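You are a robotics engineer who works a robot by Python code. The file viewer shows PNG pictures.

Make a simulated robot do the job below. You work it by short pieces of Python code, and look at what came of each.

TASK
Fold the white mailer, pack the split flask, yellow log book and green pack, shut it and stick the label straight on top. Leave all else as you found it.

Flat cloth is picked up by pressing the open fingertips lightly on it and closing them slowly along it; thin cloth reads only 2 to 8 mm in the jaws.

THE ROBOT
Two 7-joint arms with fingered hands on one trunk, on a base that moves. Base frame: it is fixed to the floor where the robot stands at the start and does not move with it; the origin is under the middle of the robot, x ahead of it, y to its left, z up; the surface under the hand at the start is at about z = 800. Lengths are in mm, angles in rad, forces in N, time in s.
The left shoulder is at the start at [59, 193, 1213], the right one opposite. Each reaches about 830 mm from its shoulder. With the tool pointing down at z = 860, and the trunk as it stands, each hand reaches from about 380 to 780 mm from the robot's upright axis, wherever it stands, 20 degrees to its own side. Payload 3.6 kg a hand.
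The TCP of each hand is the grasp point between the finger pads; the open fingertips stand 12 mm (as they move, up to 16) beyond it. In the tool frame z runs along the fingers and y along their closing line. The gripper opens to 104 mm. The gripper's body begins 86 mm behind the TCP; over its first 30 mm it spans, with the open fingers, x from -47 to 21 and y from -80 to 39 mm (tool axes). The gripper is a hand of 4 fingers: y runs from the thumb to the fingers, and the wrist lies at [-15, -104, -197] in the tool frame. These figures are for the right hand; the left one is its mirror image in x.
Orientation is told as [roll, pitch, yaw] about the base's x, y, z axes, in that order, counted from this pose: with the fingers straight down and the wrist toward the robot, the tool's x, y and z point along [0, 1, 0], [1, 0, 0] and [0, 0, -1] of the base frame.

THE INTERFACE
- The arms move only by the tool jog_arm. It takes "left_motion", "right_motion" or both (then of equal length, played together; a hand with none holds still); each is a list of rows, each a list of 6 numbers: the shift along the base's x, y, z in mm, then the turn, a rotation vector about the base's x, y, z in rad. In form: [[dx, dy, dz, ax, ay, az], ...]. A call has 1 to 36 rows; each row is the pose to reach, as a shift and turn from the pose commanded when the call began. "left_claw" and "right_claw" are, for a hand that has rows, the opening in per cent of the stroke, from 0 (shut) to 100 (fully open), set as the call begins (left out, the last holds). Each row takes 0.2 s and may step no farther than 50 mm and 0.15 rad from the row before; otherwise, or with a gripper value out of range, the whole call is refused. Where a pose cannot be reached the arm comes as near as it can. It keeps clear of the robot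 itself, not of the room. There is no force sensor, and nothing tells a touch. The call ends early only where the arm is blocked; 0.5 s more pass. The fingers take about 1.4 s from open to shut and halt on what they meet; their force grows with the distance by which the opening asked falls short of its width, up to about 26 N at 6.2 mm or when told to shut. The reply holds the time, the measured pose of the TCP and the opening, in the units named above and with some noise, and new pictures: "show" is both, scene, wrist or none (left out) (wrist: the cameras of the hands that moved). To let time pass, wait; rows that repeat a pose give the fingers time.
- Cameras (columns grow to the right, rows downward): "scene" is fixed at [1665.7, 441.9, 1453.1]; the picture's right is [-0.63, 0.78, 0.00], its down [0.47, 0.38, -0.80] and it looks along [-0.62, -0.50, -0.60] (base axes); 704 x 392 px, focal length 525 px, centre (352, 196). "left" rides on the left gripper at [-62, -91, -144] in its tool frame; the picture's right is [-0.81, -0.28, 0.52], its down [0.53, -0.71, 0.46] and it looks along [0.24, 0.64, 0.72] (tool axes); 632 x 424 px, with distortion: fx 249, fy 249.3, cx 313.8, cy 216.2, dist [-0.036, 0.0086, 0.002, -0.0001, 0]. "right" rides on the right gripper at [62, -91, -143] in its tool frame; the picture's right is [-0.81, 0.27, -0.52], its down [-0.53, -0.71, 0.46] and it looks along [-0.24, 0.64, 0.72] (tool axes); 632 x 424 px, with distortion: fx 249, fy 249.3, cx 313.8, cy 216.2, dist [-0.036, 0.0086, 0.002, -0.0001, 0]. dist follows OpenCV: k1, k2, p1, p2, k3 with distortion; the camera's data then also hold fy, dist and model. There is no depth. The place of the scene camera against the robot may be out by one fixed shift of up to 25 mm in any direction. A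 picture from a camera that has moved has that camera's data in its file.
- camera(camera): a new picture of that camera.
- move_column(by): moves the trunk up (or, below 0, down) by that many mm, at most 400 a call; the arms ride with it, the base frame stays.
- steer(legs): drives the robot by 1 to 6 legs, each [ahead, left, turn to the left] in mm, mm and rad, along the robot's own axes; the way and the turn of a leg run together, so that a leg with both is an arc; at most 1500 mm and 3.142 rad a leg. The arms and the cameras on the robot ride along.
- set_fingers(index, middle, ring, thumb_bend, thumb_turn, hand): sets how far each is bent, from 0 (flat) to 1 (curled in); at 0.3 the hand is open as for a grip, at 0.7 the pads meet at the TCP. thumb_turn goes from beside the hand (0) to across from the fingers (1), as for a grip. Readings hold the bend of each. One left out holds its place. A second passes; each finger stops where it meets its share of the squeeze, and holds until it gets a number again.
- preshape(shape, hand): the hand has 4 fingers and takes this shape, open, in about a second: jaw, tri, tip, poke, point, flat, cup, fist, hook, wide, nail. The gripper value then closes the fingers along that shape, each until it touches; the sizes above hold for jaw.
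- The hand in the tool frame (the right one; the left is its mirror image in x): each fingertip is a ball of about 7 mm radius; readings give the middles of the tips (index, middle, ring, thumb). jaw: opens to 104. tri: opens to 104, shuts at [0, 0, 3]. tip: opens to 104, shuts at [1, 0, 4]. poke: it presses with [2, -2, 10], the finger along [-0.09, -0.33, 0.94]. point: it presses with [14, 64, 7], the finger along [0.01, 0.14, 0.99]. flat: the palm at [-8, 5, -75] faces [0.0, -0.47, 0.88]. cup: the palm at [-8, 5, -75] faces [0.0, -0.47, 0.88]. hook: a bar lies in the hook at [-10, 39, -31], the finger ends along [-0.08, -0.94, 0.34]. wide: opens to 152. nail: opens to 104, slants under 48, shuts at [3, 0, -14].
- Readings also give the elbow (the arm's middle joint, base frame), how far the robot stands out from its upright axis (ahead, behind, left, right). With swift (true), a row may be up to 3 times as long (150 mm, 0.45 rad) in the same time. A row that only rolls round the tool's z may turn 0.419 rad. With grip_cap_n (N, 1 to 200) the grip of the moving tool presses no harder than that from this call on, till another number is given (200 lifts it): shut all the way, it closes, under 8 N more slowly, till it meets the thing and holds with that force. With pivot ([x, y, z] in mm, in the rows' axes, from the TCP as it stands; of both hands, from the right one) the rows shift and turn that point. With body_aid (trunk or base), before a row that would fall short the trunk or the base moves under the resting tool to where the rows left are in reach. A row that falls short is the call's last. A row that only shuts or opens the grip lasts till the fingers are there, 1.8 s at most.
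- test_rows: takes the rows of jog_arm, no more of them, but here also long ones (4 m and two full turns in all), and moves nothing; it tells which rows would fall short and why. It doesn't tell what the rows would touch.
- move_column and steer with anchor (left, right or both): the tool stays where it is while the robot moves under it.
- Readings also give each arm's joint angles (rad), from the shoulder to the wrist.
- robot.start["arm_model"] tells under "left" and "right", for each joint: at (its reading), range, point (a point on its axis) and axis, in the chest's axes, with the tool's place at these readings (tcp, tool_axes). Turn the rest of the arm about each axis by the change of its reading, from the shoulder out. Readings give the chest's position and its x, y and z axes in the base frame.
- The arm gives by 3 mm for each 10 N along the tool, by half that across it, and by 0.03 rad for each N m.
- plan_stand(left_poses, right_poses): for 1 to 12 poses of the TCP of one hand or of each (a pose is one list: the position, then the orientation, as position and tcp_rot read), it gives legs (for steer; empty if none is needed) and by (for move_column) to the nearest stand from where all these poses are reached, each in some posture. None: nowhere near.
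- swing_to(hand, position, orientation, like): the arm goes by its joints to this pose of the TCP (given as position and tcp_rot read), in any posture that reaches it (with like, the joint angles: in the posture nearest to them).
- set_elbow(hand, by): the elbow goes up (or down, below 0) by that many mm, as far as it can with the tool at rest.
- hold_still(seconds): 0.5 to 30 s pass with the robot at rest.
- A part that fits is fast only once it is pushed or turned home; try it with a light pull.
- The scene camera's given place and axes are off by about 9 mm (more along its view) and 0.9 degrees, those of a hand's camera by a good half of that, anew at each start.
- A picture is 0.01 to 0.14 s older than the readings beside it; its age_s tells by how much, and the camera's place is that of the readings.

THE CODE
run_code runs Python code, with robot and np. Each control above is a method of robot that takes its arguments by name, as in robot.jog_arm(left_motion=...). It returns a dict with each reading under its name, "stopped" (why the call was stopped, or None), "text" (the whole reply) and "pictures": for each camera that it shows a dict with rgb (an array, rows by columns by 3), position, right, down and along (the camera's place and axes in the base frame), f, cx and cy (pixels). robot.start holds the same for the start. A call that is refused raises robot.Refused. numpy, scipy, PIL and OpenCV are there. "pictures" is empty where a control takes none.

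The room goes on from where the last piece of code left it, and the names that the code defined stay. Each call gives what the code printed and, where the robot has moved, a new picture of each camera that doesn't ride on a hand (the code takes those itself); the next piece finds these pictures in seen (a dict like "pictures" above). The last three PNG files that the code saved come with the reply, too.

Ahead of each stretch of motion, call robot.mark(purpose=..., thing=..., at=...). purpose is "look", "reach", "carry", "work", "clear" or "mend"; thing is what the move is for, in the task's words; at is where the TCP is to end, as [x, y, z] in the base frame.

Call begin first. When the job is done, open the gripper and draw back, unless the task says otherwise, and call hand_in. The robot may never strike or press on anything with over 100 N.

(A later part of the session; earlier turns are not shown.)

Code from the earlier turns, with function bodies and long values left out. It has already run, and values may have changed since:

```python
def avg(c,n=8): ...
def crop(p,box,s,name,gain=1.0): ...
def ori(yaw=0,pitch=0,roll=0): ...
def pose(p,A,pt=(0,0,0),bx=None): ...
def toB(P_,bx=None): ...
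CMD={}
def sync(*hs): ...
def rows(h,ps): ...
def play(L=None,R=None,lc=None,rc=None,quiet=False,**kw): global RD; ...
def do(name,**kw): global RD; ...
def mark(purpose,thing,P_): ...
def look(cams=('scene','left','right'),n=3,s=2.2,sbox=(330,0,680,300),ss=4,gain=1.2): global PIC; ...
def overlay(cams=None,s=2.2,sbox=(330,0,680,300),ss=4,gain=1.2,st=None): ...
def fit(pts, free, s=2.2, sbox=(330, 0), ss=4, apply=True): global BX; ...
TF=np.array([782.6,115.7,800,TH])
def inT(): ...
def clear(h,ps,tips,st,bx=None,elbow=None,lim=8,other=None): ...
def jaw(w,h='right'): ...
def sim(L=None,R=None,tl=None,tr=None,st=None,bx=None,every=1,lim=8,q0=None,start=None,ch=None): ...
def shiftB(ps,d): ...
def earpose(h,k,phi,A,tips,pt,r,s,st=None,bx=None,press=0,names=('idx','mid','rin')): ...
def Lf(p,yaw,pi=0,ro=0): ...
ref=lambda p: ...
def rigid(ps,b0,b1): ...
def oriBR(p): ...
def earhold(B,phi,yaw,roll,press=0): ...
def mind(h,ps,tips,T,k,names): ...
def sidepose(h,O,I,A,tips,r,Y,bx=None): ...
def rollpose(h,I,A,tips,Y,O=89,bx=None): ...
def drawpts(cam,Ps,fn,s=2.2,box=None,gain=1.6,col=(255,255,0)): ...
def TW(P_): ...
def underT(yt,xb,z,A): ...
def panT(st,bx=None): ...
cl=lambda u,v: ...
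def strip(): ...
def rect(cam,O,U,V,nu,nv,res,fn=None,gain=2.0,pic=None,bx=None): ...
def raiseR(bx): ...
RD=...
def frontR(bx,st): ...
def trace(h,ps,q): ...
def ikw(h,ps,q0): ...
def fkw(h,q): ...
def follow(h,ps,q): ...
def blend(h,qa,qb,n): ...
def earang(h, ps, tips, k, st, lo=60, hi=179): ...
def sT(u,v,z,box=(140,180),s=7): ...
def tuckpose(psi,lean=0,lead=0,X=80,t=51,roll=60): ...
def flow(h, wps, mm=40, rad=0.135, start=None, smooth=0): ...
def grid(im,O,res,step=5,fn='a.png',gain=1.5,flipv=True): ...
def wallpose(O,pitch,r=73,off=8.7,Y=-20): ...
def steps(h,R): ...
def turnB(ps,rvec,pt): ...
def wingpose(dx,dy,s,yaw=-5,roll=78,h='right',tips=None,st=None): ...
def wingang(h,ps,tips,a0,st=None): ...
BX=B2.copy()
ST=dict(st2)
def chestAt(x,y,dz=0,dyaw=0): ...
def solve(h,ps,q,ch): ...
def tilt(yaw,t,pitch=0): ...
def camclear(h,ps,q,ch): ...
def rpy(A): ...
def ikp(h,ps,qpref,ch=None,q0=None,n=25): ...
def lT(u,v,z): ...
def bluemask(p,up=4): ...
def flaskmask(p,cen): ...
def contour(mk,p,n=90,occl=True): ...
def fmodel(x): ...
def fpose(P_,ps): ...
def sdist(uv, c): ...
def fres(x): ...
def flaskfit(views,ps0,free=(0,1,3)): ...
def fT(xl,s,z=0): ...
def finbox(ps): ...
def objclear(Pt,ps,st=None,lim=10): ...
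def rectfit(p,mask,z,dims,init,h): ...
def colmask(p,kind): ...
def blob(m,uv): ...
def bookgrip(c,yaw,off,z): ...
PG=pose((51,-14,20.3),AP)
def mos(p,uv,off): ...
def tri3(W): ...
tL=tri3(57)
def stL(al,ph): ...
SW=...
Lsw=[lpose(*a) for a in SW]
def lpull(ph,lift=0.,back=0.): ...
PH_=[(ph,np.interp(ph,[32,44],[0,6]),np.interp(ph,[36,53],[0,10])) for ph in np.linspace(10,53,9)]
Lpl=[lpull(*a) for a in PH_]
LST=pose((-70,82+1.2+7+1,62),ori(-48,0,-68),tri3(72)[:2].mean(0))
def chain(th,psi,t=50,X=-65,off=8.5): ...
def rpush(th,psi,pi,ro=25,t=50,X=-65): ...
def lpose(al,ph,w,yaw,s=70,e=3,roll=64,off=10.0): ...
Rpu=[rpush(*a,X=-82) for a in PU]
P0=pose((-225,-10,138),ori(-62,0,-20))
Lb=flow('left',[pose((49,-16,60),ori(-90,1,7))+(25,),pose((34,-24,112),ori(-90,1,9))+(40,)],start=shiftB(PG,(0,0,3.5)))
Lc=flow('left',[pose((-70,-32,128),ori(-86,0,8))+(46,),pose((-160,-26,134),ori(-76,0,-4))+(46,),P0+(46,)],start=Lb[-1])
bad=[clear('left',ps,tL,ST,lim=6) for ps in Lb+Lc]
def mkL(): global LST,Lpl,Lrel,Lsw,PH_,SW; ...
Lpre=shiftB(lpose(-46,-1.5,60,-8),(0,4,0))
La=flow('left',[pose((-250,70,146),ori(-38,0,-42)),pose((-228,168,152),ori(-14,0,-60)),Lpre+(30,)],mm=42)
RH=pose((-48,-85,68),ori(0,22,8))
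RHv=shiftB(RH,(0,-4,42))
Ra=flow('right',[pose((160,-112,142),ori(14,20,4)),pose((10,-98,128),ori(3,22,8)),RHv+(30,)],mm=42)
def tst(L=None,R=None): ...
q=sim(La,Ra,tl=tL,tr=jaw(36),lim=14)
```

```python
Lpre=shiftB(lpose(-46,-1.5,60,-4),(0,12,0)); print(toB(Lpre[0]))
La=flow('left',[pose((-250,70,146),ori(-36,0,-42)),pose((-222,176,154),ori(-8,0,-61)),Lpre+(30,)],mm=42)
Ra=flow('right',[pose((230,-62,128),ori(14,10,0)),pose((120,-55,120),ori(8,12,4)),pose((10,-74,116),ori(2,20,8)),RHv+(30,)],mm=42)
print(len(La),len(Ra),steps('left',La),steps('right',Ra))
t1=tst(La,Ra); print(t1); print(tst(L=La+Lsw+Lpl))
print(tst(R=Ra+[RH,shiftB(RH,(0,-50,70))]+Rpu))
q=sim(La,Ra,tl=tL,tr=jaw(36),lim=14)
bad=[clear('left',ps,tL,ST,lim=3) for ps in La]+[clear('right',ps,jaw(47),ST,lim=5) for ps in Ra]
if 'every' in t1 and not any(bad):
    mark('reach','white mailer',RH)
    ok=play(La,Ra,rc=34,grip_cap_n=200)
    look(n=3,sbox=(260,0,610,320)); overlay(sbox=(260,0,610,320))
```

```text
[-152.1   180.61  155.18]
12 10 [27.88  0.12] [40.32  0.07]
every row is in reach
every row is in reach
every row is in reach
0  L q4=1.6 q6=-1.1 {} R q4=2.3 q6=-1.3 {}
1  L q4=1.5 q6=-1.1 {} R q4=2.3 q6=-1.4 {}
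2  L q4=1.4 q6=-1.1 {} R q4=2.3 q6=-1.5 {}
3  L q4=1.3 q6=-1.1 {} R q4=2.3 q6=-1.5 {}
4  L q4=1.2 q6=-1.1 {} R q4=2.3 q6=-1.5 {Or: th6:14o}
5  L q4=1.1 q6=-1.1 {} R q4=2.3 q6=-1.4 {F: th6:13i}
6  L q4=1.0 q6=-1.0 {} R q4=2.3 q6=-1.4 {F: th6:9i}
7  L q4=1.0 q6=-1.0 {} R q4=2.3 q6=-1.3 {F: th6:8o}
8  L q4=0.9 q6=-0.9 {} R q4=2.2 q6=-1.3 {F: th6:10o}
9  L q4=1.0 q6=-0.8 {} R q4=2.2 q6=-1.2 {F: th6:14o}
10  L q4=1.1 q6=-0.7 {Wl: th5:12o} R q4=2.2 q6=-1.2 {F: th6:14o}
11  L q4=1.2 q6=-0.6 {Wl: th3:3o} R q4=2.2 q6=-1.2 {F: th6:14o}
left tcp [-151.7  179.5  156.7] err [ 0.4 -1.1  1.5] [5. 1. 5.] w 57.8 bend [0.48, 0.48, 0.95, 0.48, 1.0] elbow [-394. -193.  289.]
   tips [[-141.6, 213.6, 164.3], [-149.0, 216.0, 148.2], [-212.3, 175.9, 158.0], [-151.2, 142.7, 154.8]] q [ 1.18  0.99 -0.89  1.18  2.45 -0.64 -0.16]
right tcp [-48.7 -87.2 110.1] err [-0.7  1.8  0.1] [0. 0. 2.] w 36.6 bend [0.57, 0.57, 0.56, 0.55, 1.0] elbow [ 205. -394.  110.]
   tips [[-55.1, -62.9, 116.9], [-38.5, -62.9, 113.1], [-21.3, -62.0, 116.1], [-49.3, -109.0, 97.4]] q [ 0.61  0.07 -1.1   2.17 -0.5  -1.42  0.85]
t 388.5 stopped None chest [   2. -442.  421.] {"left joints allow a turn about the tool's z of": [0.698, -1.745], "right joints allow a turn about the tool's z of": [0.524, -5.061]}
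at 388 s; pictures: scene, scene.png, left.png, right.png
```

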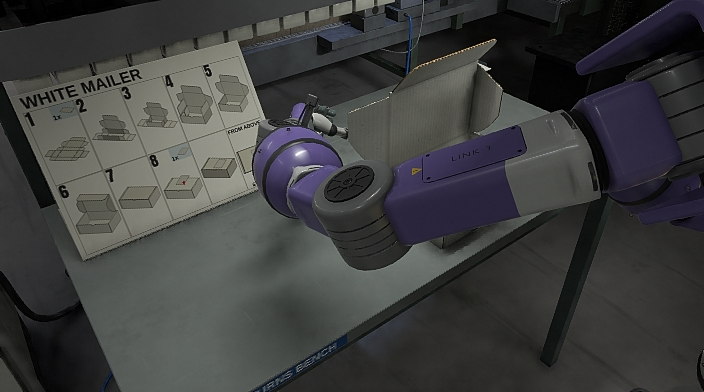

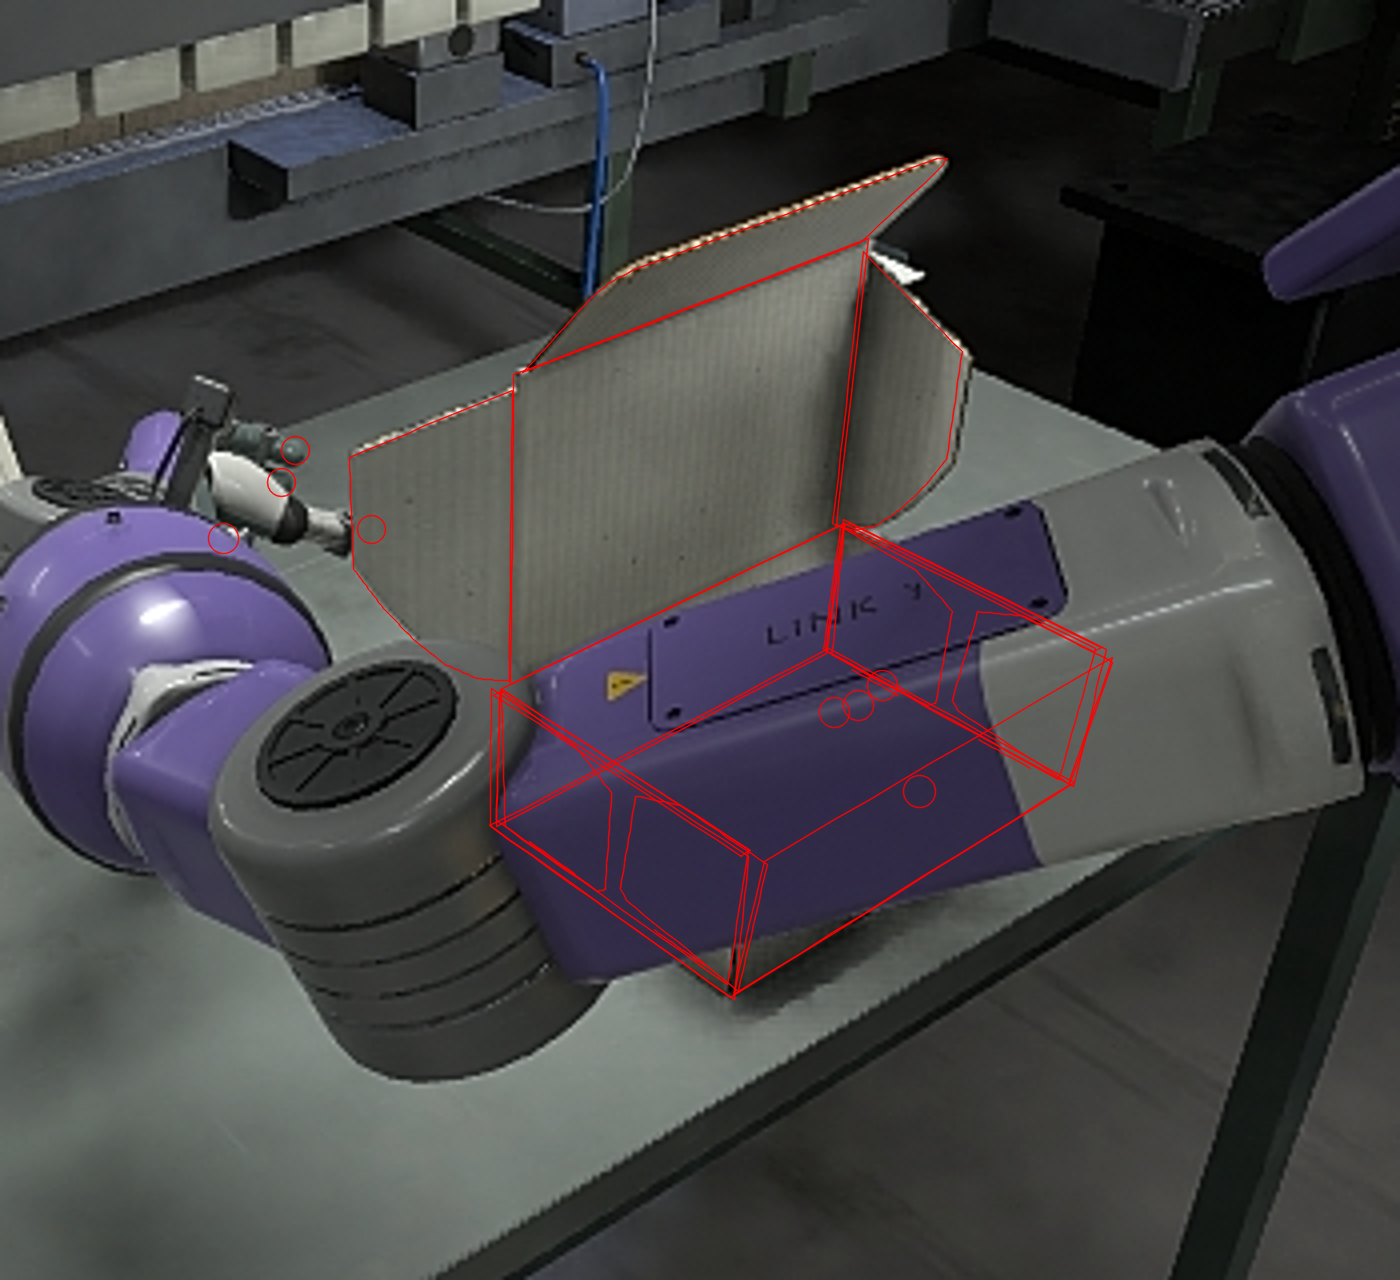

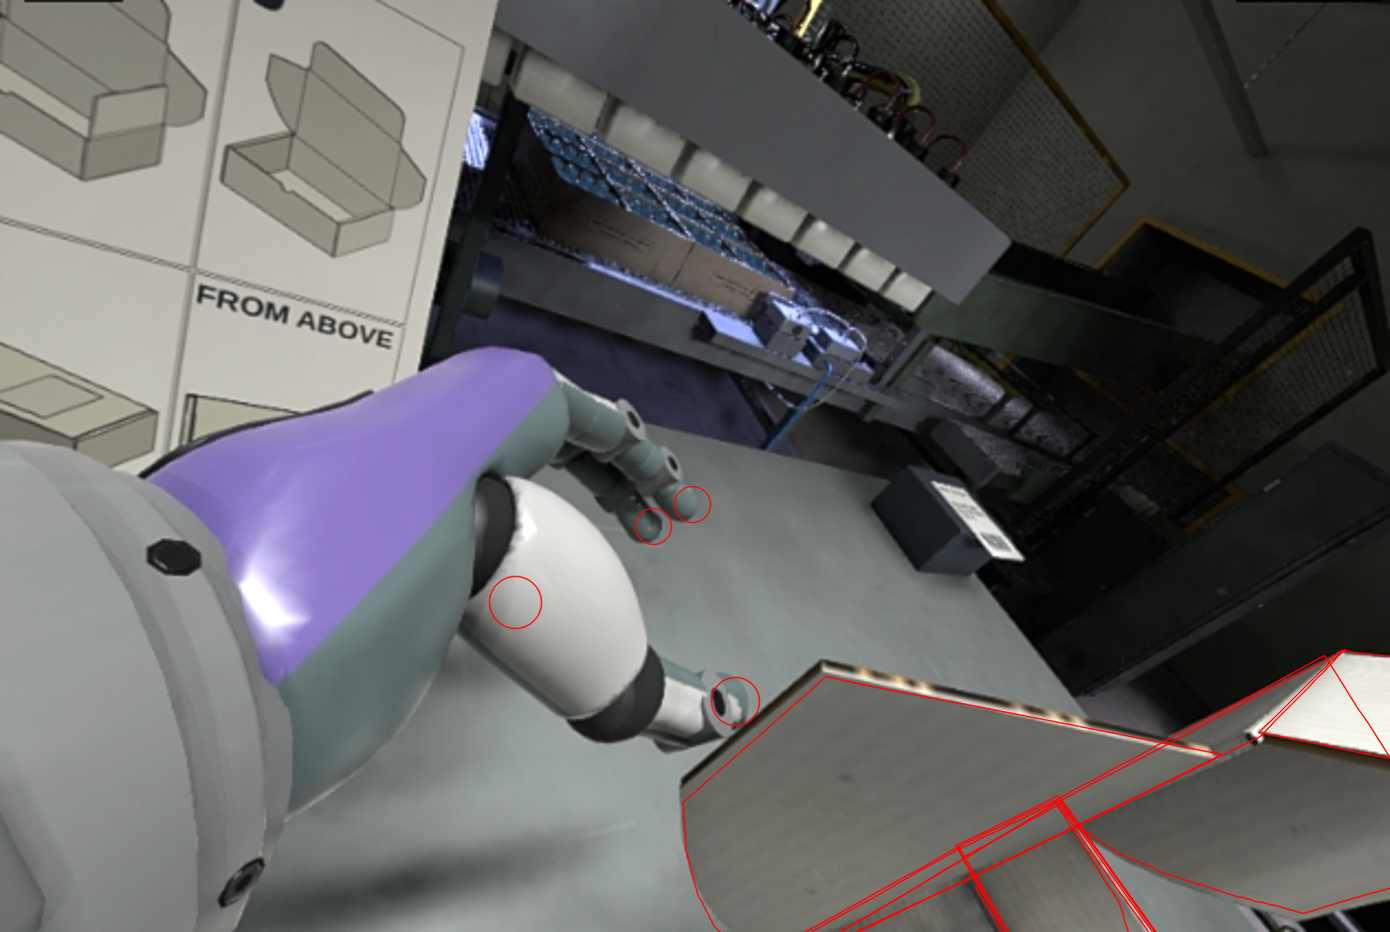

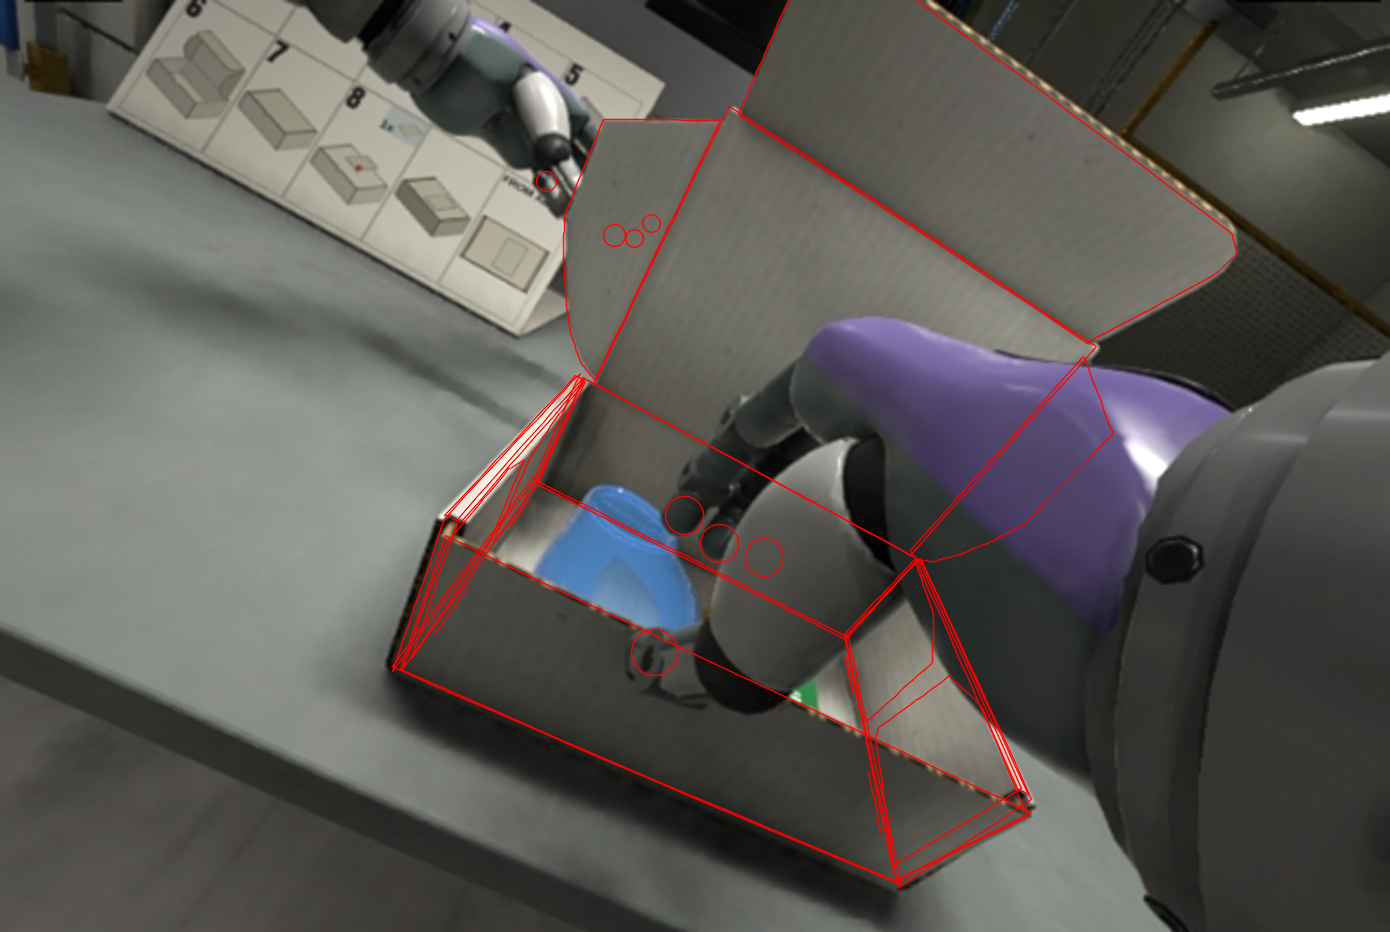

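```python
RH=pose((-48,-88,70),ori(0,22,8))
mark('reach','white mailer',RH)
ok=play(R=flow('right',[RH+(16,)]),quiet=True)
if ok: ok=play(R=[CMD['right']],rc=0)
RP=shiftB(RH,(0,1,-7))
if ok:
    mark('work','white mailer',RP)
    ok=play(R=[shiftB(RH,(0,0.5,-4)),RP])
look(('right',),n=3); overlay(('right',))
```

```text
left tcp [-151.3  179.2  156.5] err [ 0.8 -1.5  1.3] [-1. -6.  3.] w 57.8 bend [0.48, 0.48, 0.95, 0.48, 1.0] elbow [-393. -192.  289.]
   tips [[-141.2, 213.3, 164.0], [-148.5, 215.6, 147.8], [-212.0, 175.7, 157.4], [-150.9, 142.4, 154.8]] q [ 1.18  0.99 -0.89  1.18  2.45 -0.65 -0.16]
right tcp [-49.2 -86.5  69.6] err [-1.2  1.5 -0.4] [-1. -2.  5.] w 1.2 bend [0.71, 0.71, 0.71, 0.68, 1.0] elbow [ 211. -411.  104.]
   tips [[-56.8, -82.0, 68.9], [-39.9, -80.1, 66.4], [-21.5, -80.8, 67.7], [-50.4, -93.0, 65.0]] q [ 0.56  0.11 -1.1   2.08 -0.54 -1.29  0.92]
t 391.6 stopped None chest [   2. -442.  421.] {"right joints allow a turn about the tool's z of": [0.524, -4.538]}
left tcp [-152.2  179.4  155.4] err [-0.1 -1.2  0.2] [-1. -6.  3.] w 57.8 bend [0.48, 0.48, 0.95, 0.48, 1.0] elbow [-393. -192.  289.]
   tips [[-142.0, 213.5, 162.9], [-149.4, 215.8, 146.7], [-212.8, 175.9, 156.3], [-151.8, 142.6, 153.7]] q [ 1.18  0.99 -0.89  1.18  2.45 -0.65 -0.16]
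right tcp [-49.5 -85.1  68.5] err [-1.5  1.9  5.5] [3. 0. 6.] w 0.0 bend [0.71, 0.71, 0.71, 0.68, 1.0] elbow [ 215. -409.  104.]
   tips [[-57.1, -80.7, 67.8], [-37.0, -79.4, 64.2], [-21.8, -79.4, 66.5], [-50.7, -91.7, 63.9]] q [ 0.56  0.12 -1.1   2.08 -0.54 -1.28  0.93]
t 392.4 stopped None chest [   2. -443.  421.] {"right joints allow a turn about the tool's z of": [0.524, -4.538]}
at 392 s; pictures: scene, right.png
```

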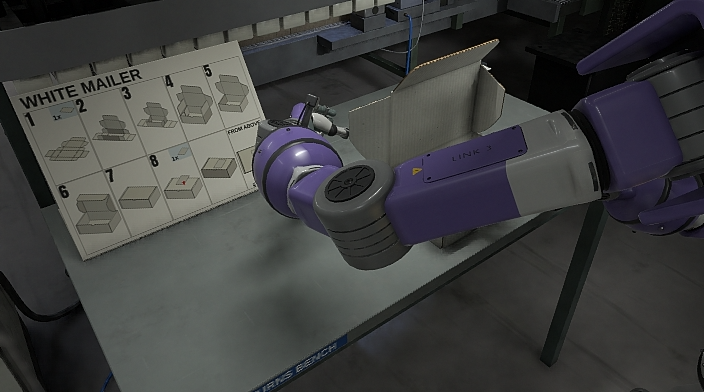

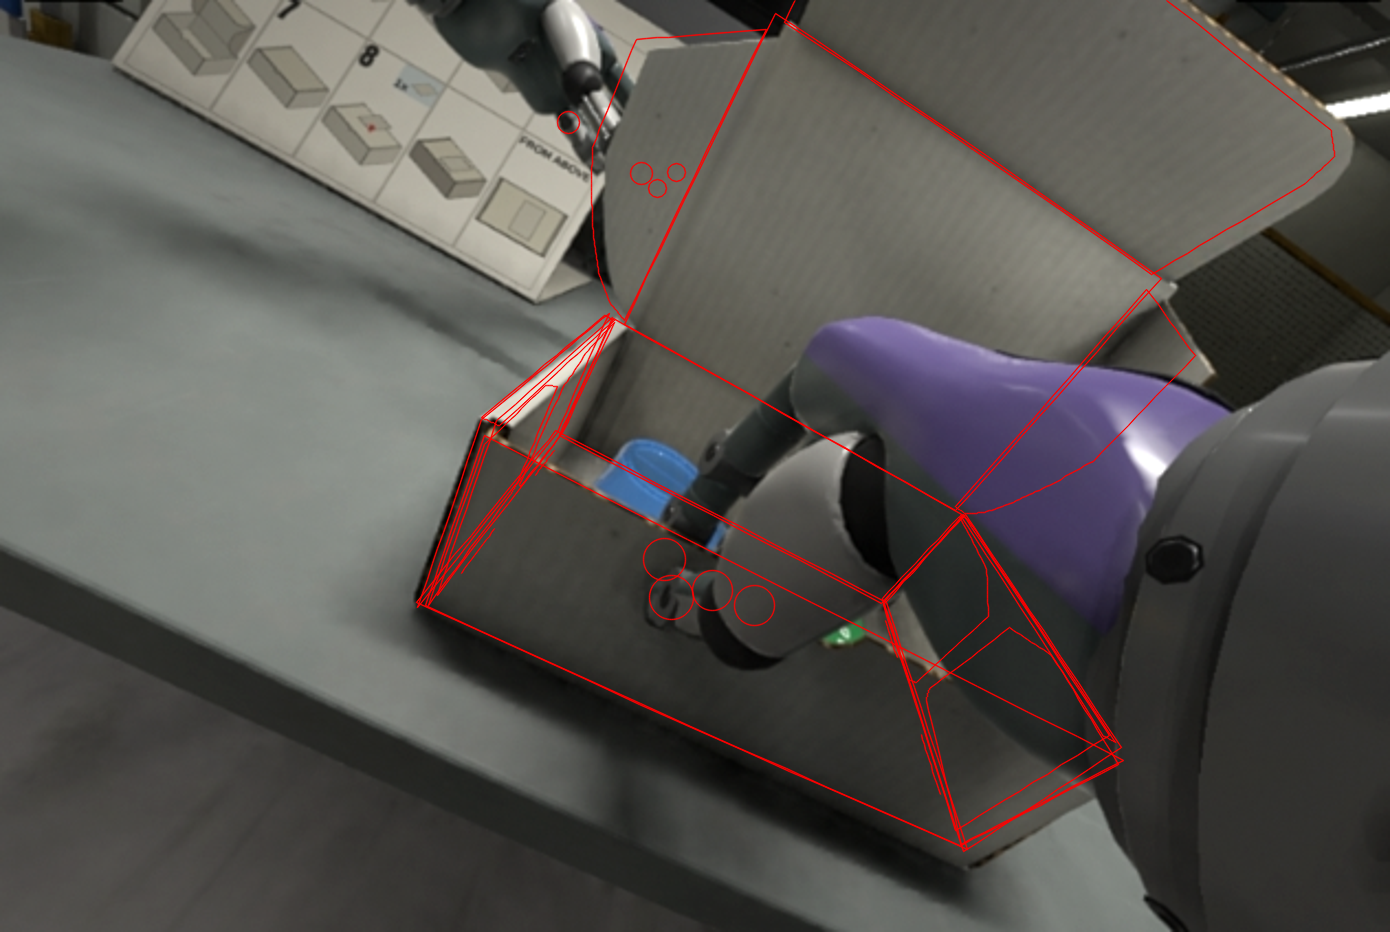

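```python
SB=(260,0,610,320)
look(n=3,sbox=SB,gain=1.4)
```

```text
at 392 s; pictures: scene.png, left.png, right.png
```

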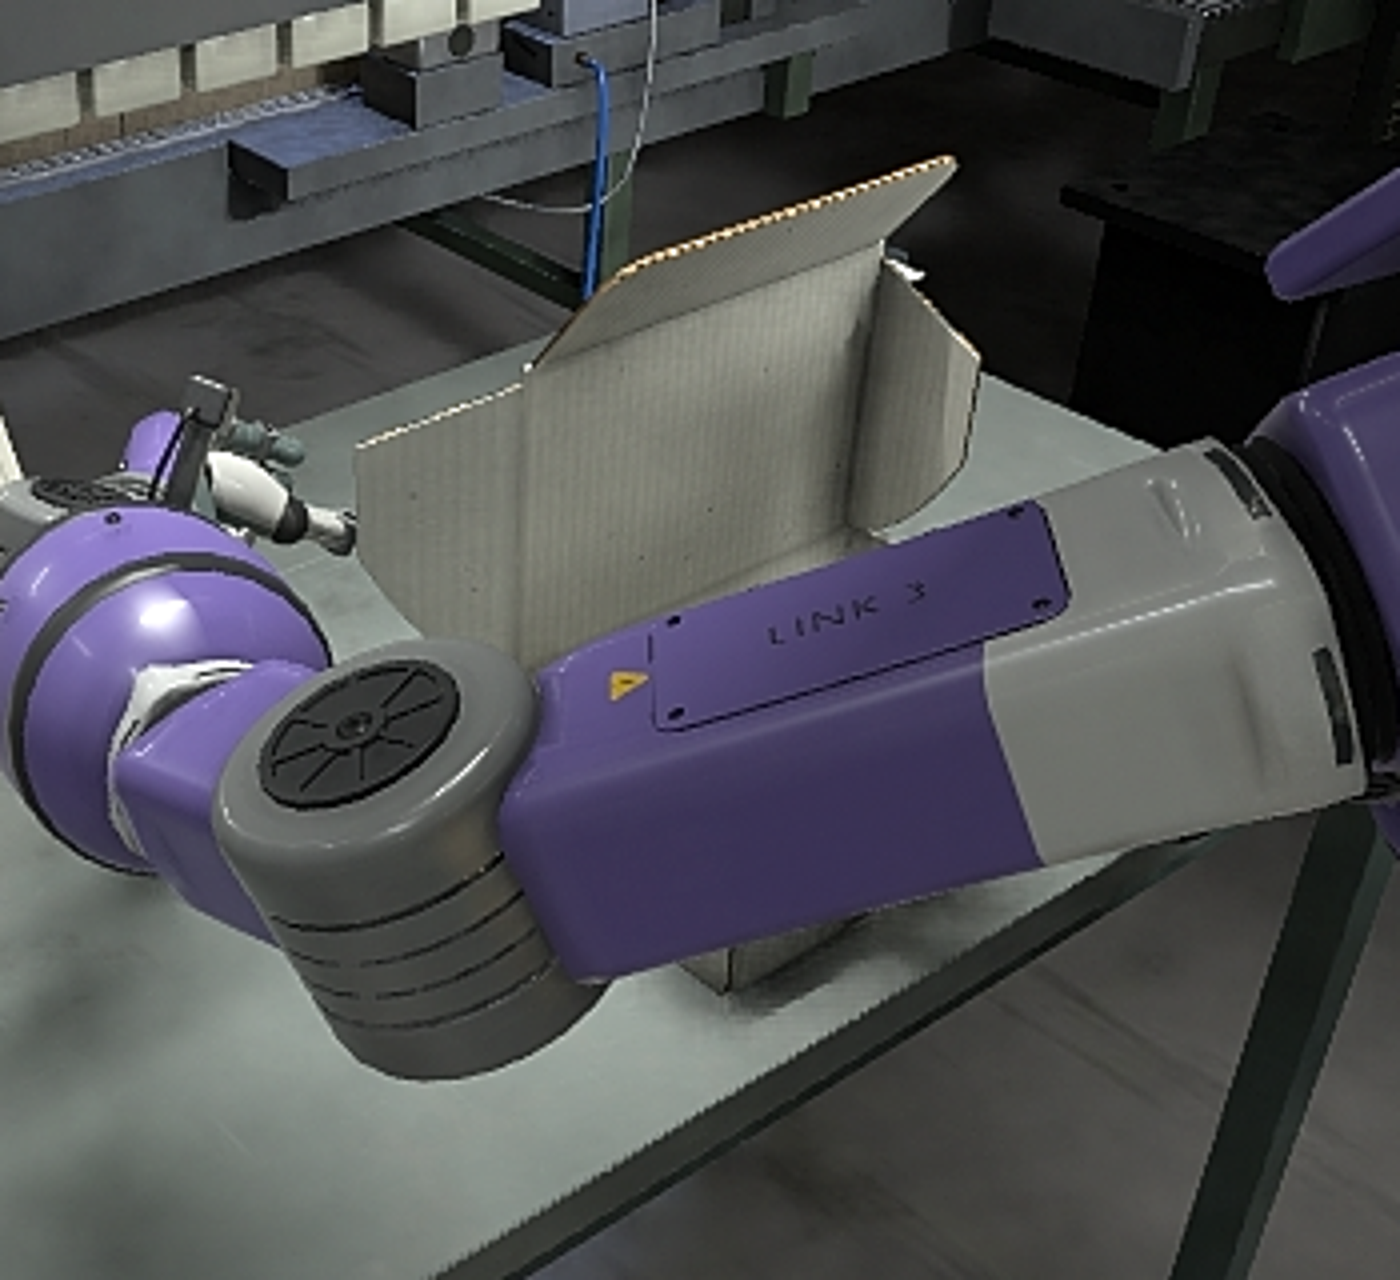

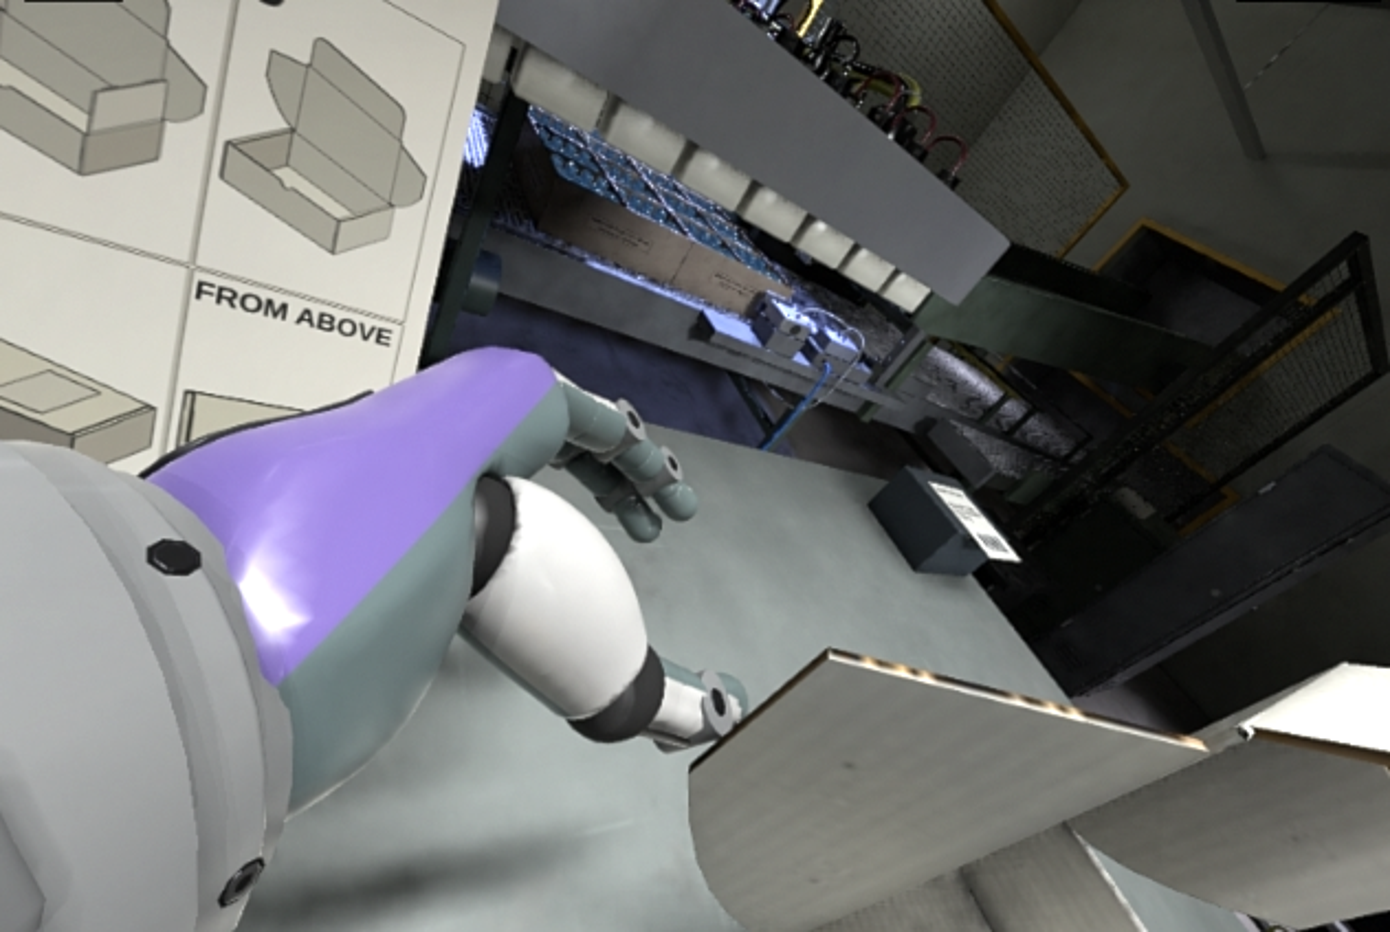

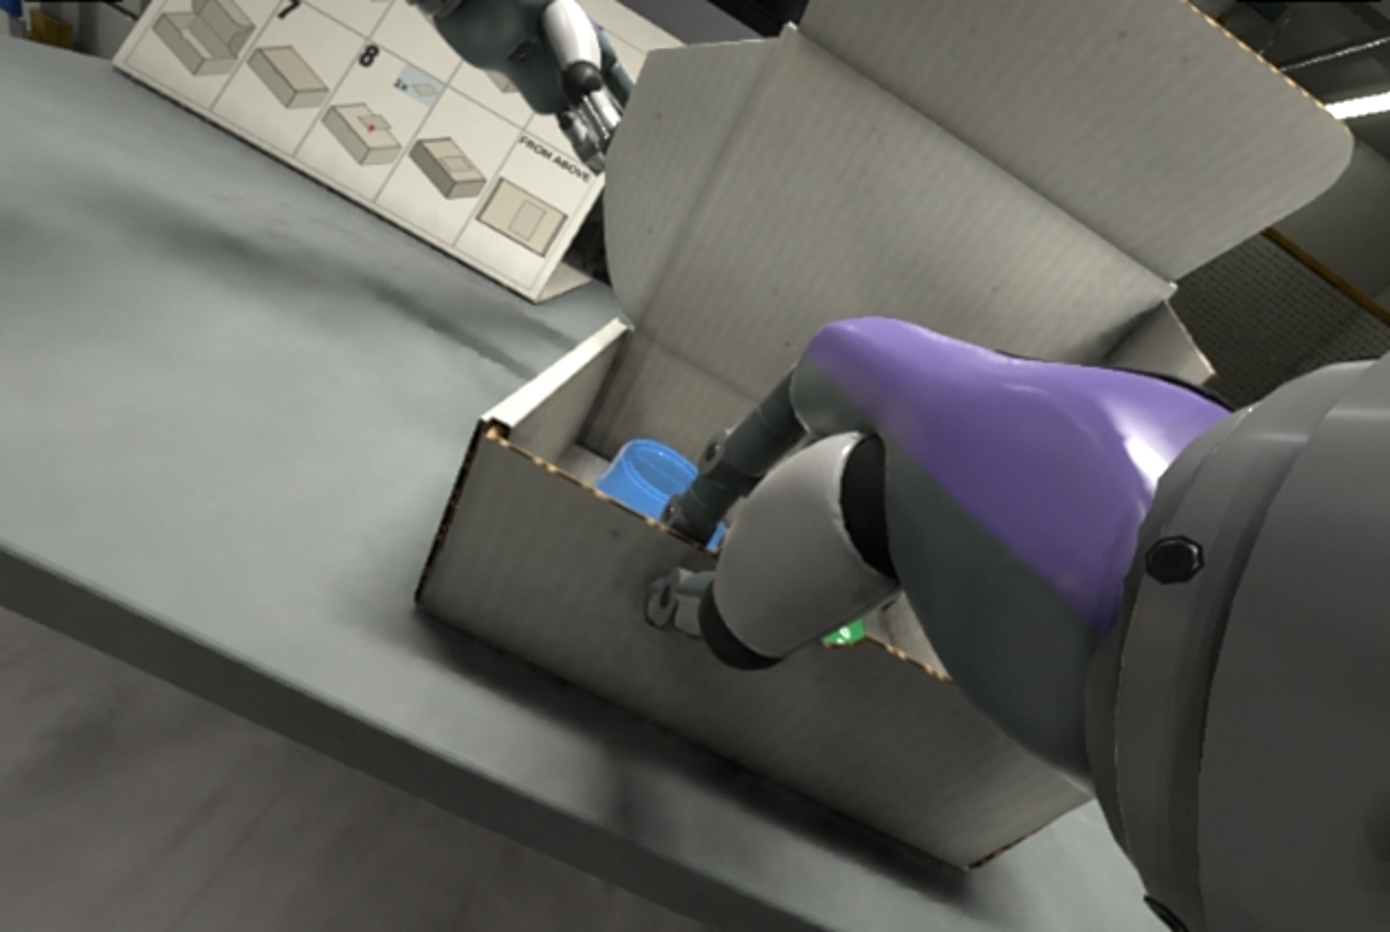

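```python
BX0=BX.copy()
pts=[('right','L',(-116.5,325),(790,27)),('right','L',(116.5,325),(1174,287)),('right','Wl',(-189.1,291.9),(650,52)),('right','base',(-124,-82),(419,601)),('right','base',(124,-82),(969,864)),('right','F',(-123.2,-164.8),(487,432)),
 ('scene','L',(-116.5,325),(526,370)),('scene','L',(116.5,325),(883,241)),('scene','Wl',(-189.1,291.9),(358,449)),('scene','base',(-124,-82),(726,992)),('scene','Wr',(189.1,291.9),(978,358)),
 ('left','Wl',(-189.1,291.9),(829,656)),('left','Wl',(-189.1,235.4),(690,772)),('left','L',(-116.5,325),(1246,735))]
fit(pts,['x','y','yaw','L','Wl','F','Wr'],sbox=SB); inT()
overlay(('right','left'))
mkL()
print(tst(L=flow('left',[Lsw[0]])+Lsw[1:]+Lpl))
n1=len(Lsw)
q=sim(L=Lsw+Lpl,tl=tL,st=lambda i:stL(SW[i][0],SW[i][1]) if i<n1 else stL(90,PH_[i-n1][0]),lim=6)
print([wingang('left',ps,tL,-40,stL(0,SW[i][1])) for i,ps in enumerate(Lsw)])
```

```text
{'x': 2.2, 'y': -2.9, 'yaw': -1.9, 'L': -1.6, 'Wl': -32.4, 'F': 85.7, 'Wr': 97.0} res [3.8 1.5 1.8 2.  0.6 0.5 1.3 0.8 0.6 1.5 1.  3.9 0.9 7.6]
box in table frame [-120.6   16.5    0. ] -0.1
every row is in reach
0  L q4=1.1 q6=-0.8 {Wl: th4:-6i}
1  L q4=1.2 q6=-0.8 {Wl: th4:-8i}
2  L q4=1.2 q6=-0.7 {Wl: th4:-9i}
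3  L q4=1.3 q6=-0.7 {Wl: th4:-6o}
4  L q4=1.4 q6=-0.7 {Wl: th4:-3o}
5  L q4=1.4 q6=-0.7 {Wl: th6:-1o}
6  L q4=1.4 q6=-0.7 {Wl: th6:-1o}
7  L q4=1.5 q6=-0.7 {Wl: th6:-2o}
8  L q4=1.5 q6=-0.7 {Wl: th6:-2o}
9  L q4=1.5 q6=-0.7 {Wl: th6:-2o}
10  L q4=1.5 q6=-0.7 {L: idx6:6o, Wl: th6:-2o}
11  L q4=1.5 q6=-0.7 {L: idx6:1o, Wl: th6:-2o}
12  L q4=1.5 q6=-0.7 {L: idx6:-1o, Wl: th6:-2o}
13  L q4=1.6 q6=-0.7 {L: idx6:-1o, Wl: th6:-3o}
14  L q4=1.6 q6=-0.7 {L: idx6:-1o, Wl: th6:-3o}
15  L q4=1.6 q6=-0.6 {L: idx6:-1o, Wl: th6:-3o}
16  L q4=1.7 q6=-0.6 {L: idx6:-1o, Wl: th6:-3o}
17  L q4=1.7 q6=-0.6 {L: idx6:-1o, Wl: th6:-3o}
18  L q4=1.6 q6=-0.7 {L: idx6:-1o, Wl: th6:2o}
19  L q4=1.6 q6=-0.8 {L: idx6:-1o}
20  L q4=1.6 q6=-0.8 {L: idx6:-0o}
21  L q4=1.6 q6=-0.8 {L: mid6:0o, Ol: th6:5o}
[(np.float64(-20.5), 'th3', 81, 87, 0), (np.float64(-14.0), 'th4', 72, 80, 0), (np.float64(-5.5), 'th4', 74, 80, 1), (np.float64(2.5), 'th4', 76, 80, 1), (np.float64(10.0), 'th4', 77, 80, 0), (np.float64(18.5), 'th6', 57, 68, 0), (np.float64(29.5), 'th6', 57, 68, 0), (np.float64(40.5), 'th6', 57, 68, 0), (np.float64(51.5), 'th6', 57, 68, 0), (np.float64(62.5), 'th6', 57, 68, 0), (np.float64(73.0), 'th6', 58, 68, 0), (np.float64(83.5), 'th6', 58, 68, 0), (np.float64(94.0), 'th6', 58, 68, 0)]
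at 392 s; pictures: scene, right.png, left.png
```

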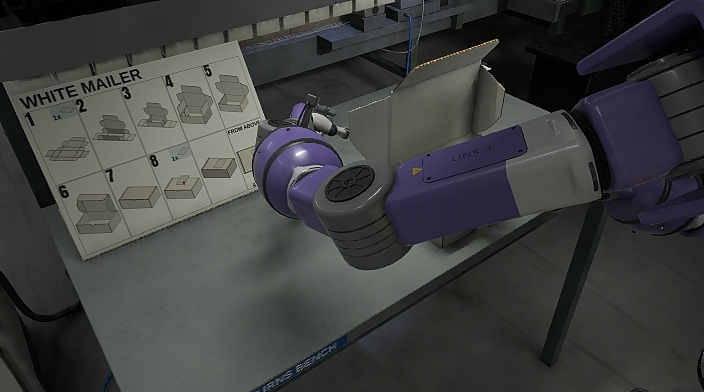

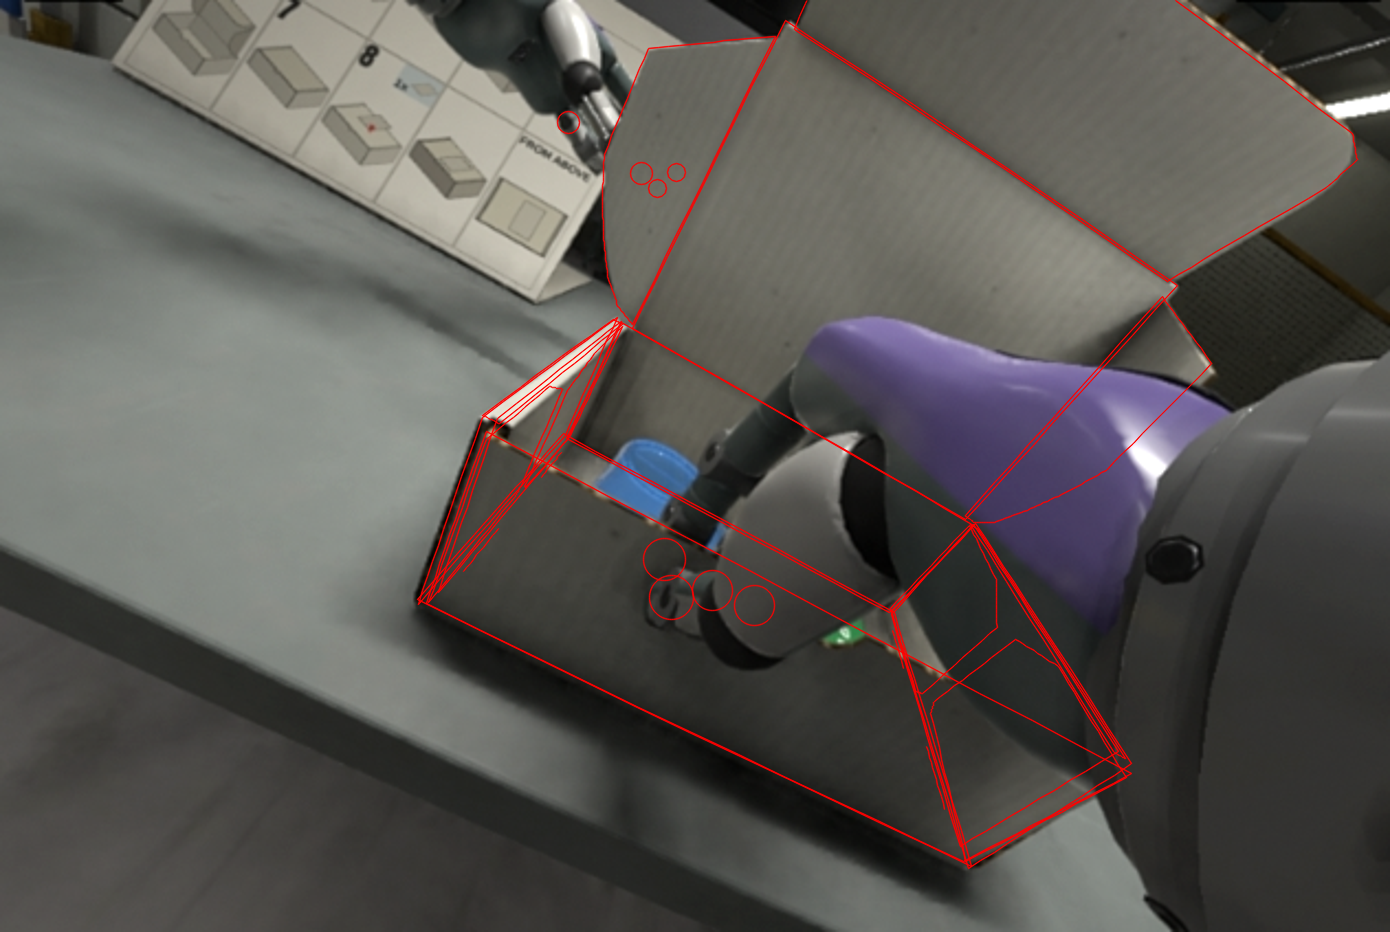

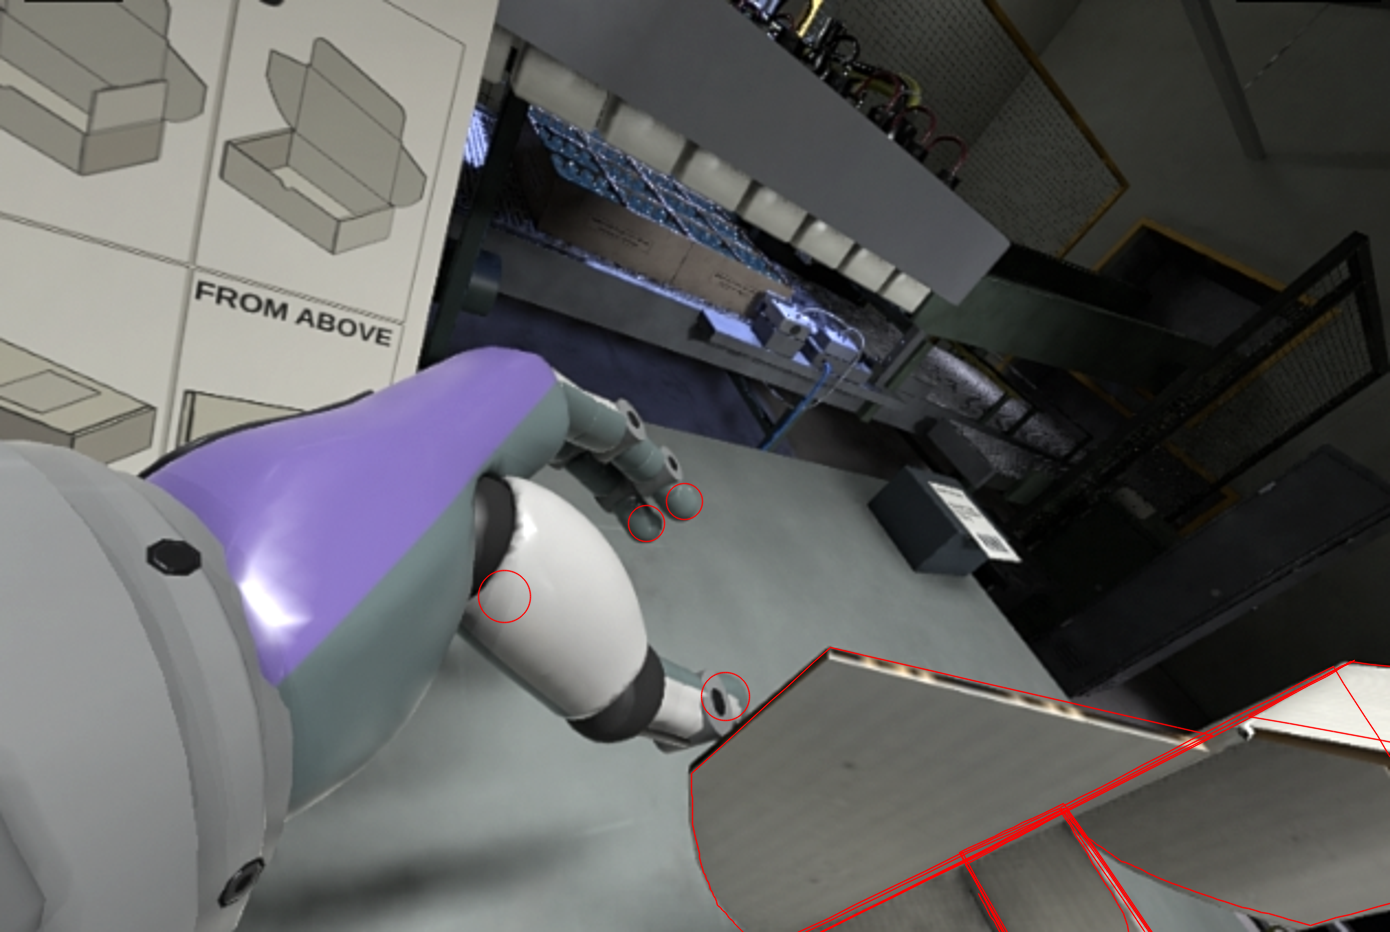

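```python
mark('work','white mailer',Lsw[-1])
L=flow('left',[Lsw[0]],mm=12)+Lsw[1:11]
RP2=(RP[0]+[0,0,-1.5],RP[1])
ok=play(L,[RP2])
ST['Wl']=SW[10][0]; ST['L']=SW[10][1]
look(n=3,sbox=SB,gain=1.4); overlay(sbox=SB,gain=1.4)
```

```text
left tcp [-133.6   58.4  157.6] err [ 2.1 -1.1  1.7] [ 4. -6.  0.] w 59.2 bend [0.48, 0.48, 0.95, 0.46, 1.0] elbow [-428. -261.  284.]
   tips [[-115.2, 87.9, 168.2], [-121.8, 93.7, 152.7], [-193.2, 69.9, 160.2], [-143.6, 22.6, 150.8]] q [ 0.81  1.12 -0.6   1.54  2.47 -0.74 -0.34]
right tcp [-46.7 -84.8  69.7] err [0.6 0.9 8.2] [5. 1. 4.] w 0.0 bend [0.71, 0.71, 0.71, 0.68, 1.0] elbow [ 226. -399.  107.]
   tips [[-54.9, -80.2, 67.7], [-39.7, -79.8, 66.6], [-19.9, -78.7, 67.5], [-47.8, -91.3, 65.0]] q [ 0.56  0.12 -1.1   2.08 -0.54 -1.28  0.93]
t 395.3 stopped None chest [  15. -440.  421.] {"left joints allow a turn about the tool's z of": [1.396, -2.793], "right joints allow a turn about the tool's z of": [0.524, -5.236]}
at 395 s; pictures: scene, scene.png, left.png, right.png
```

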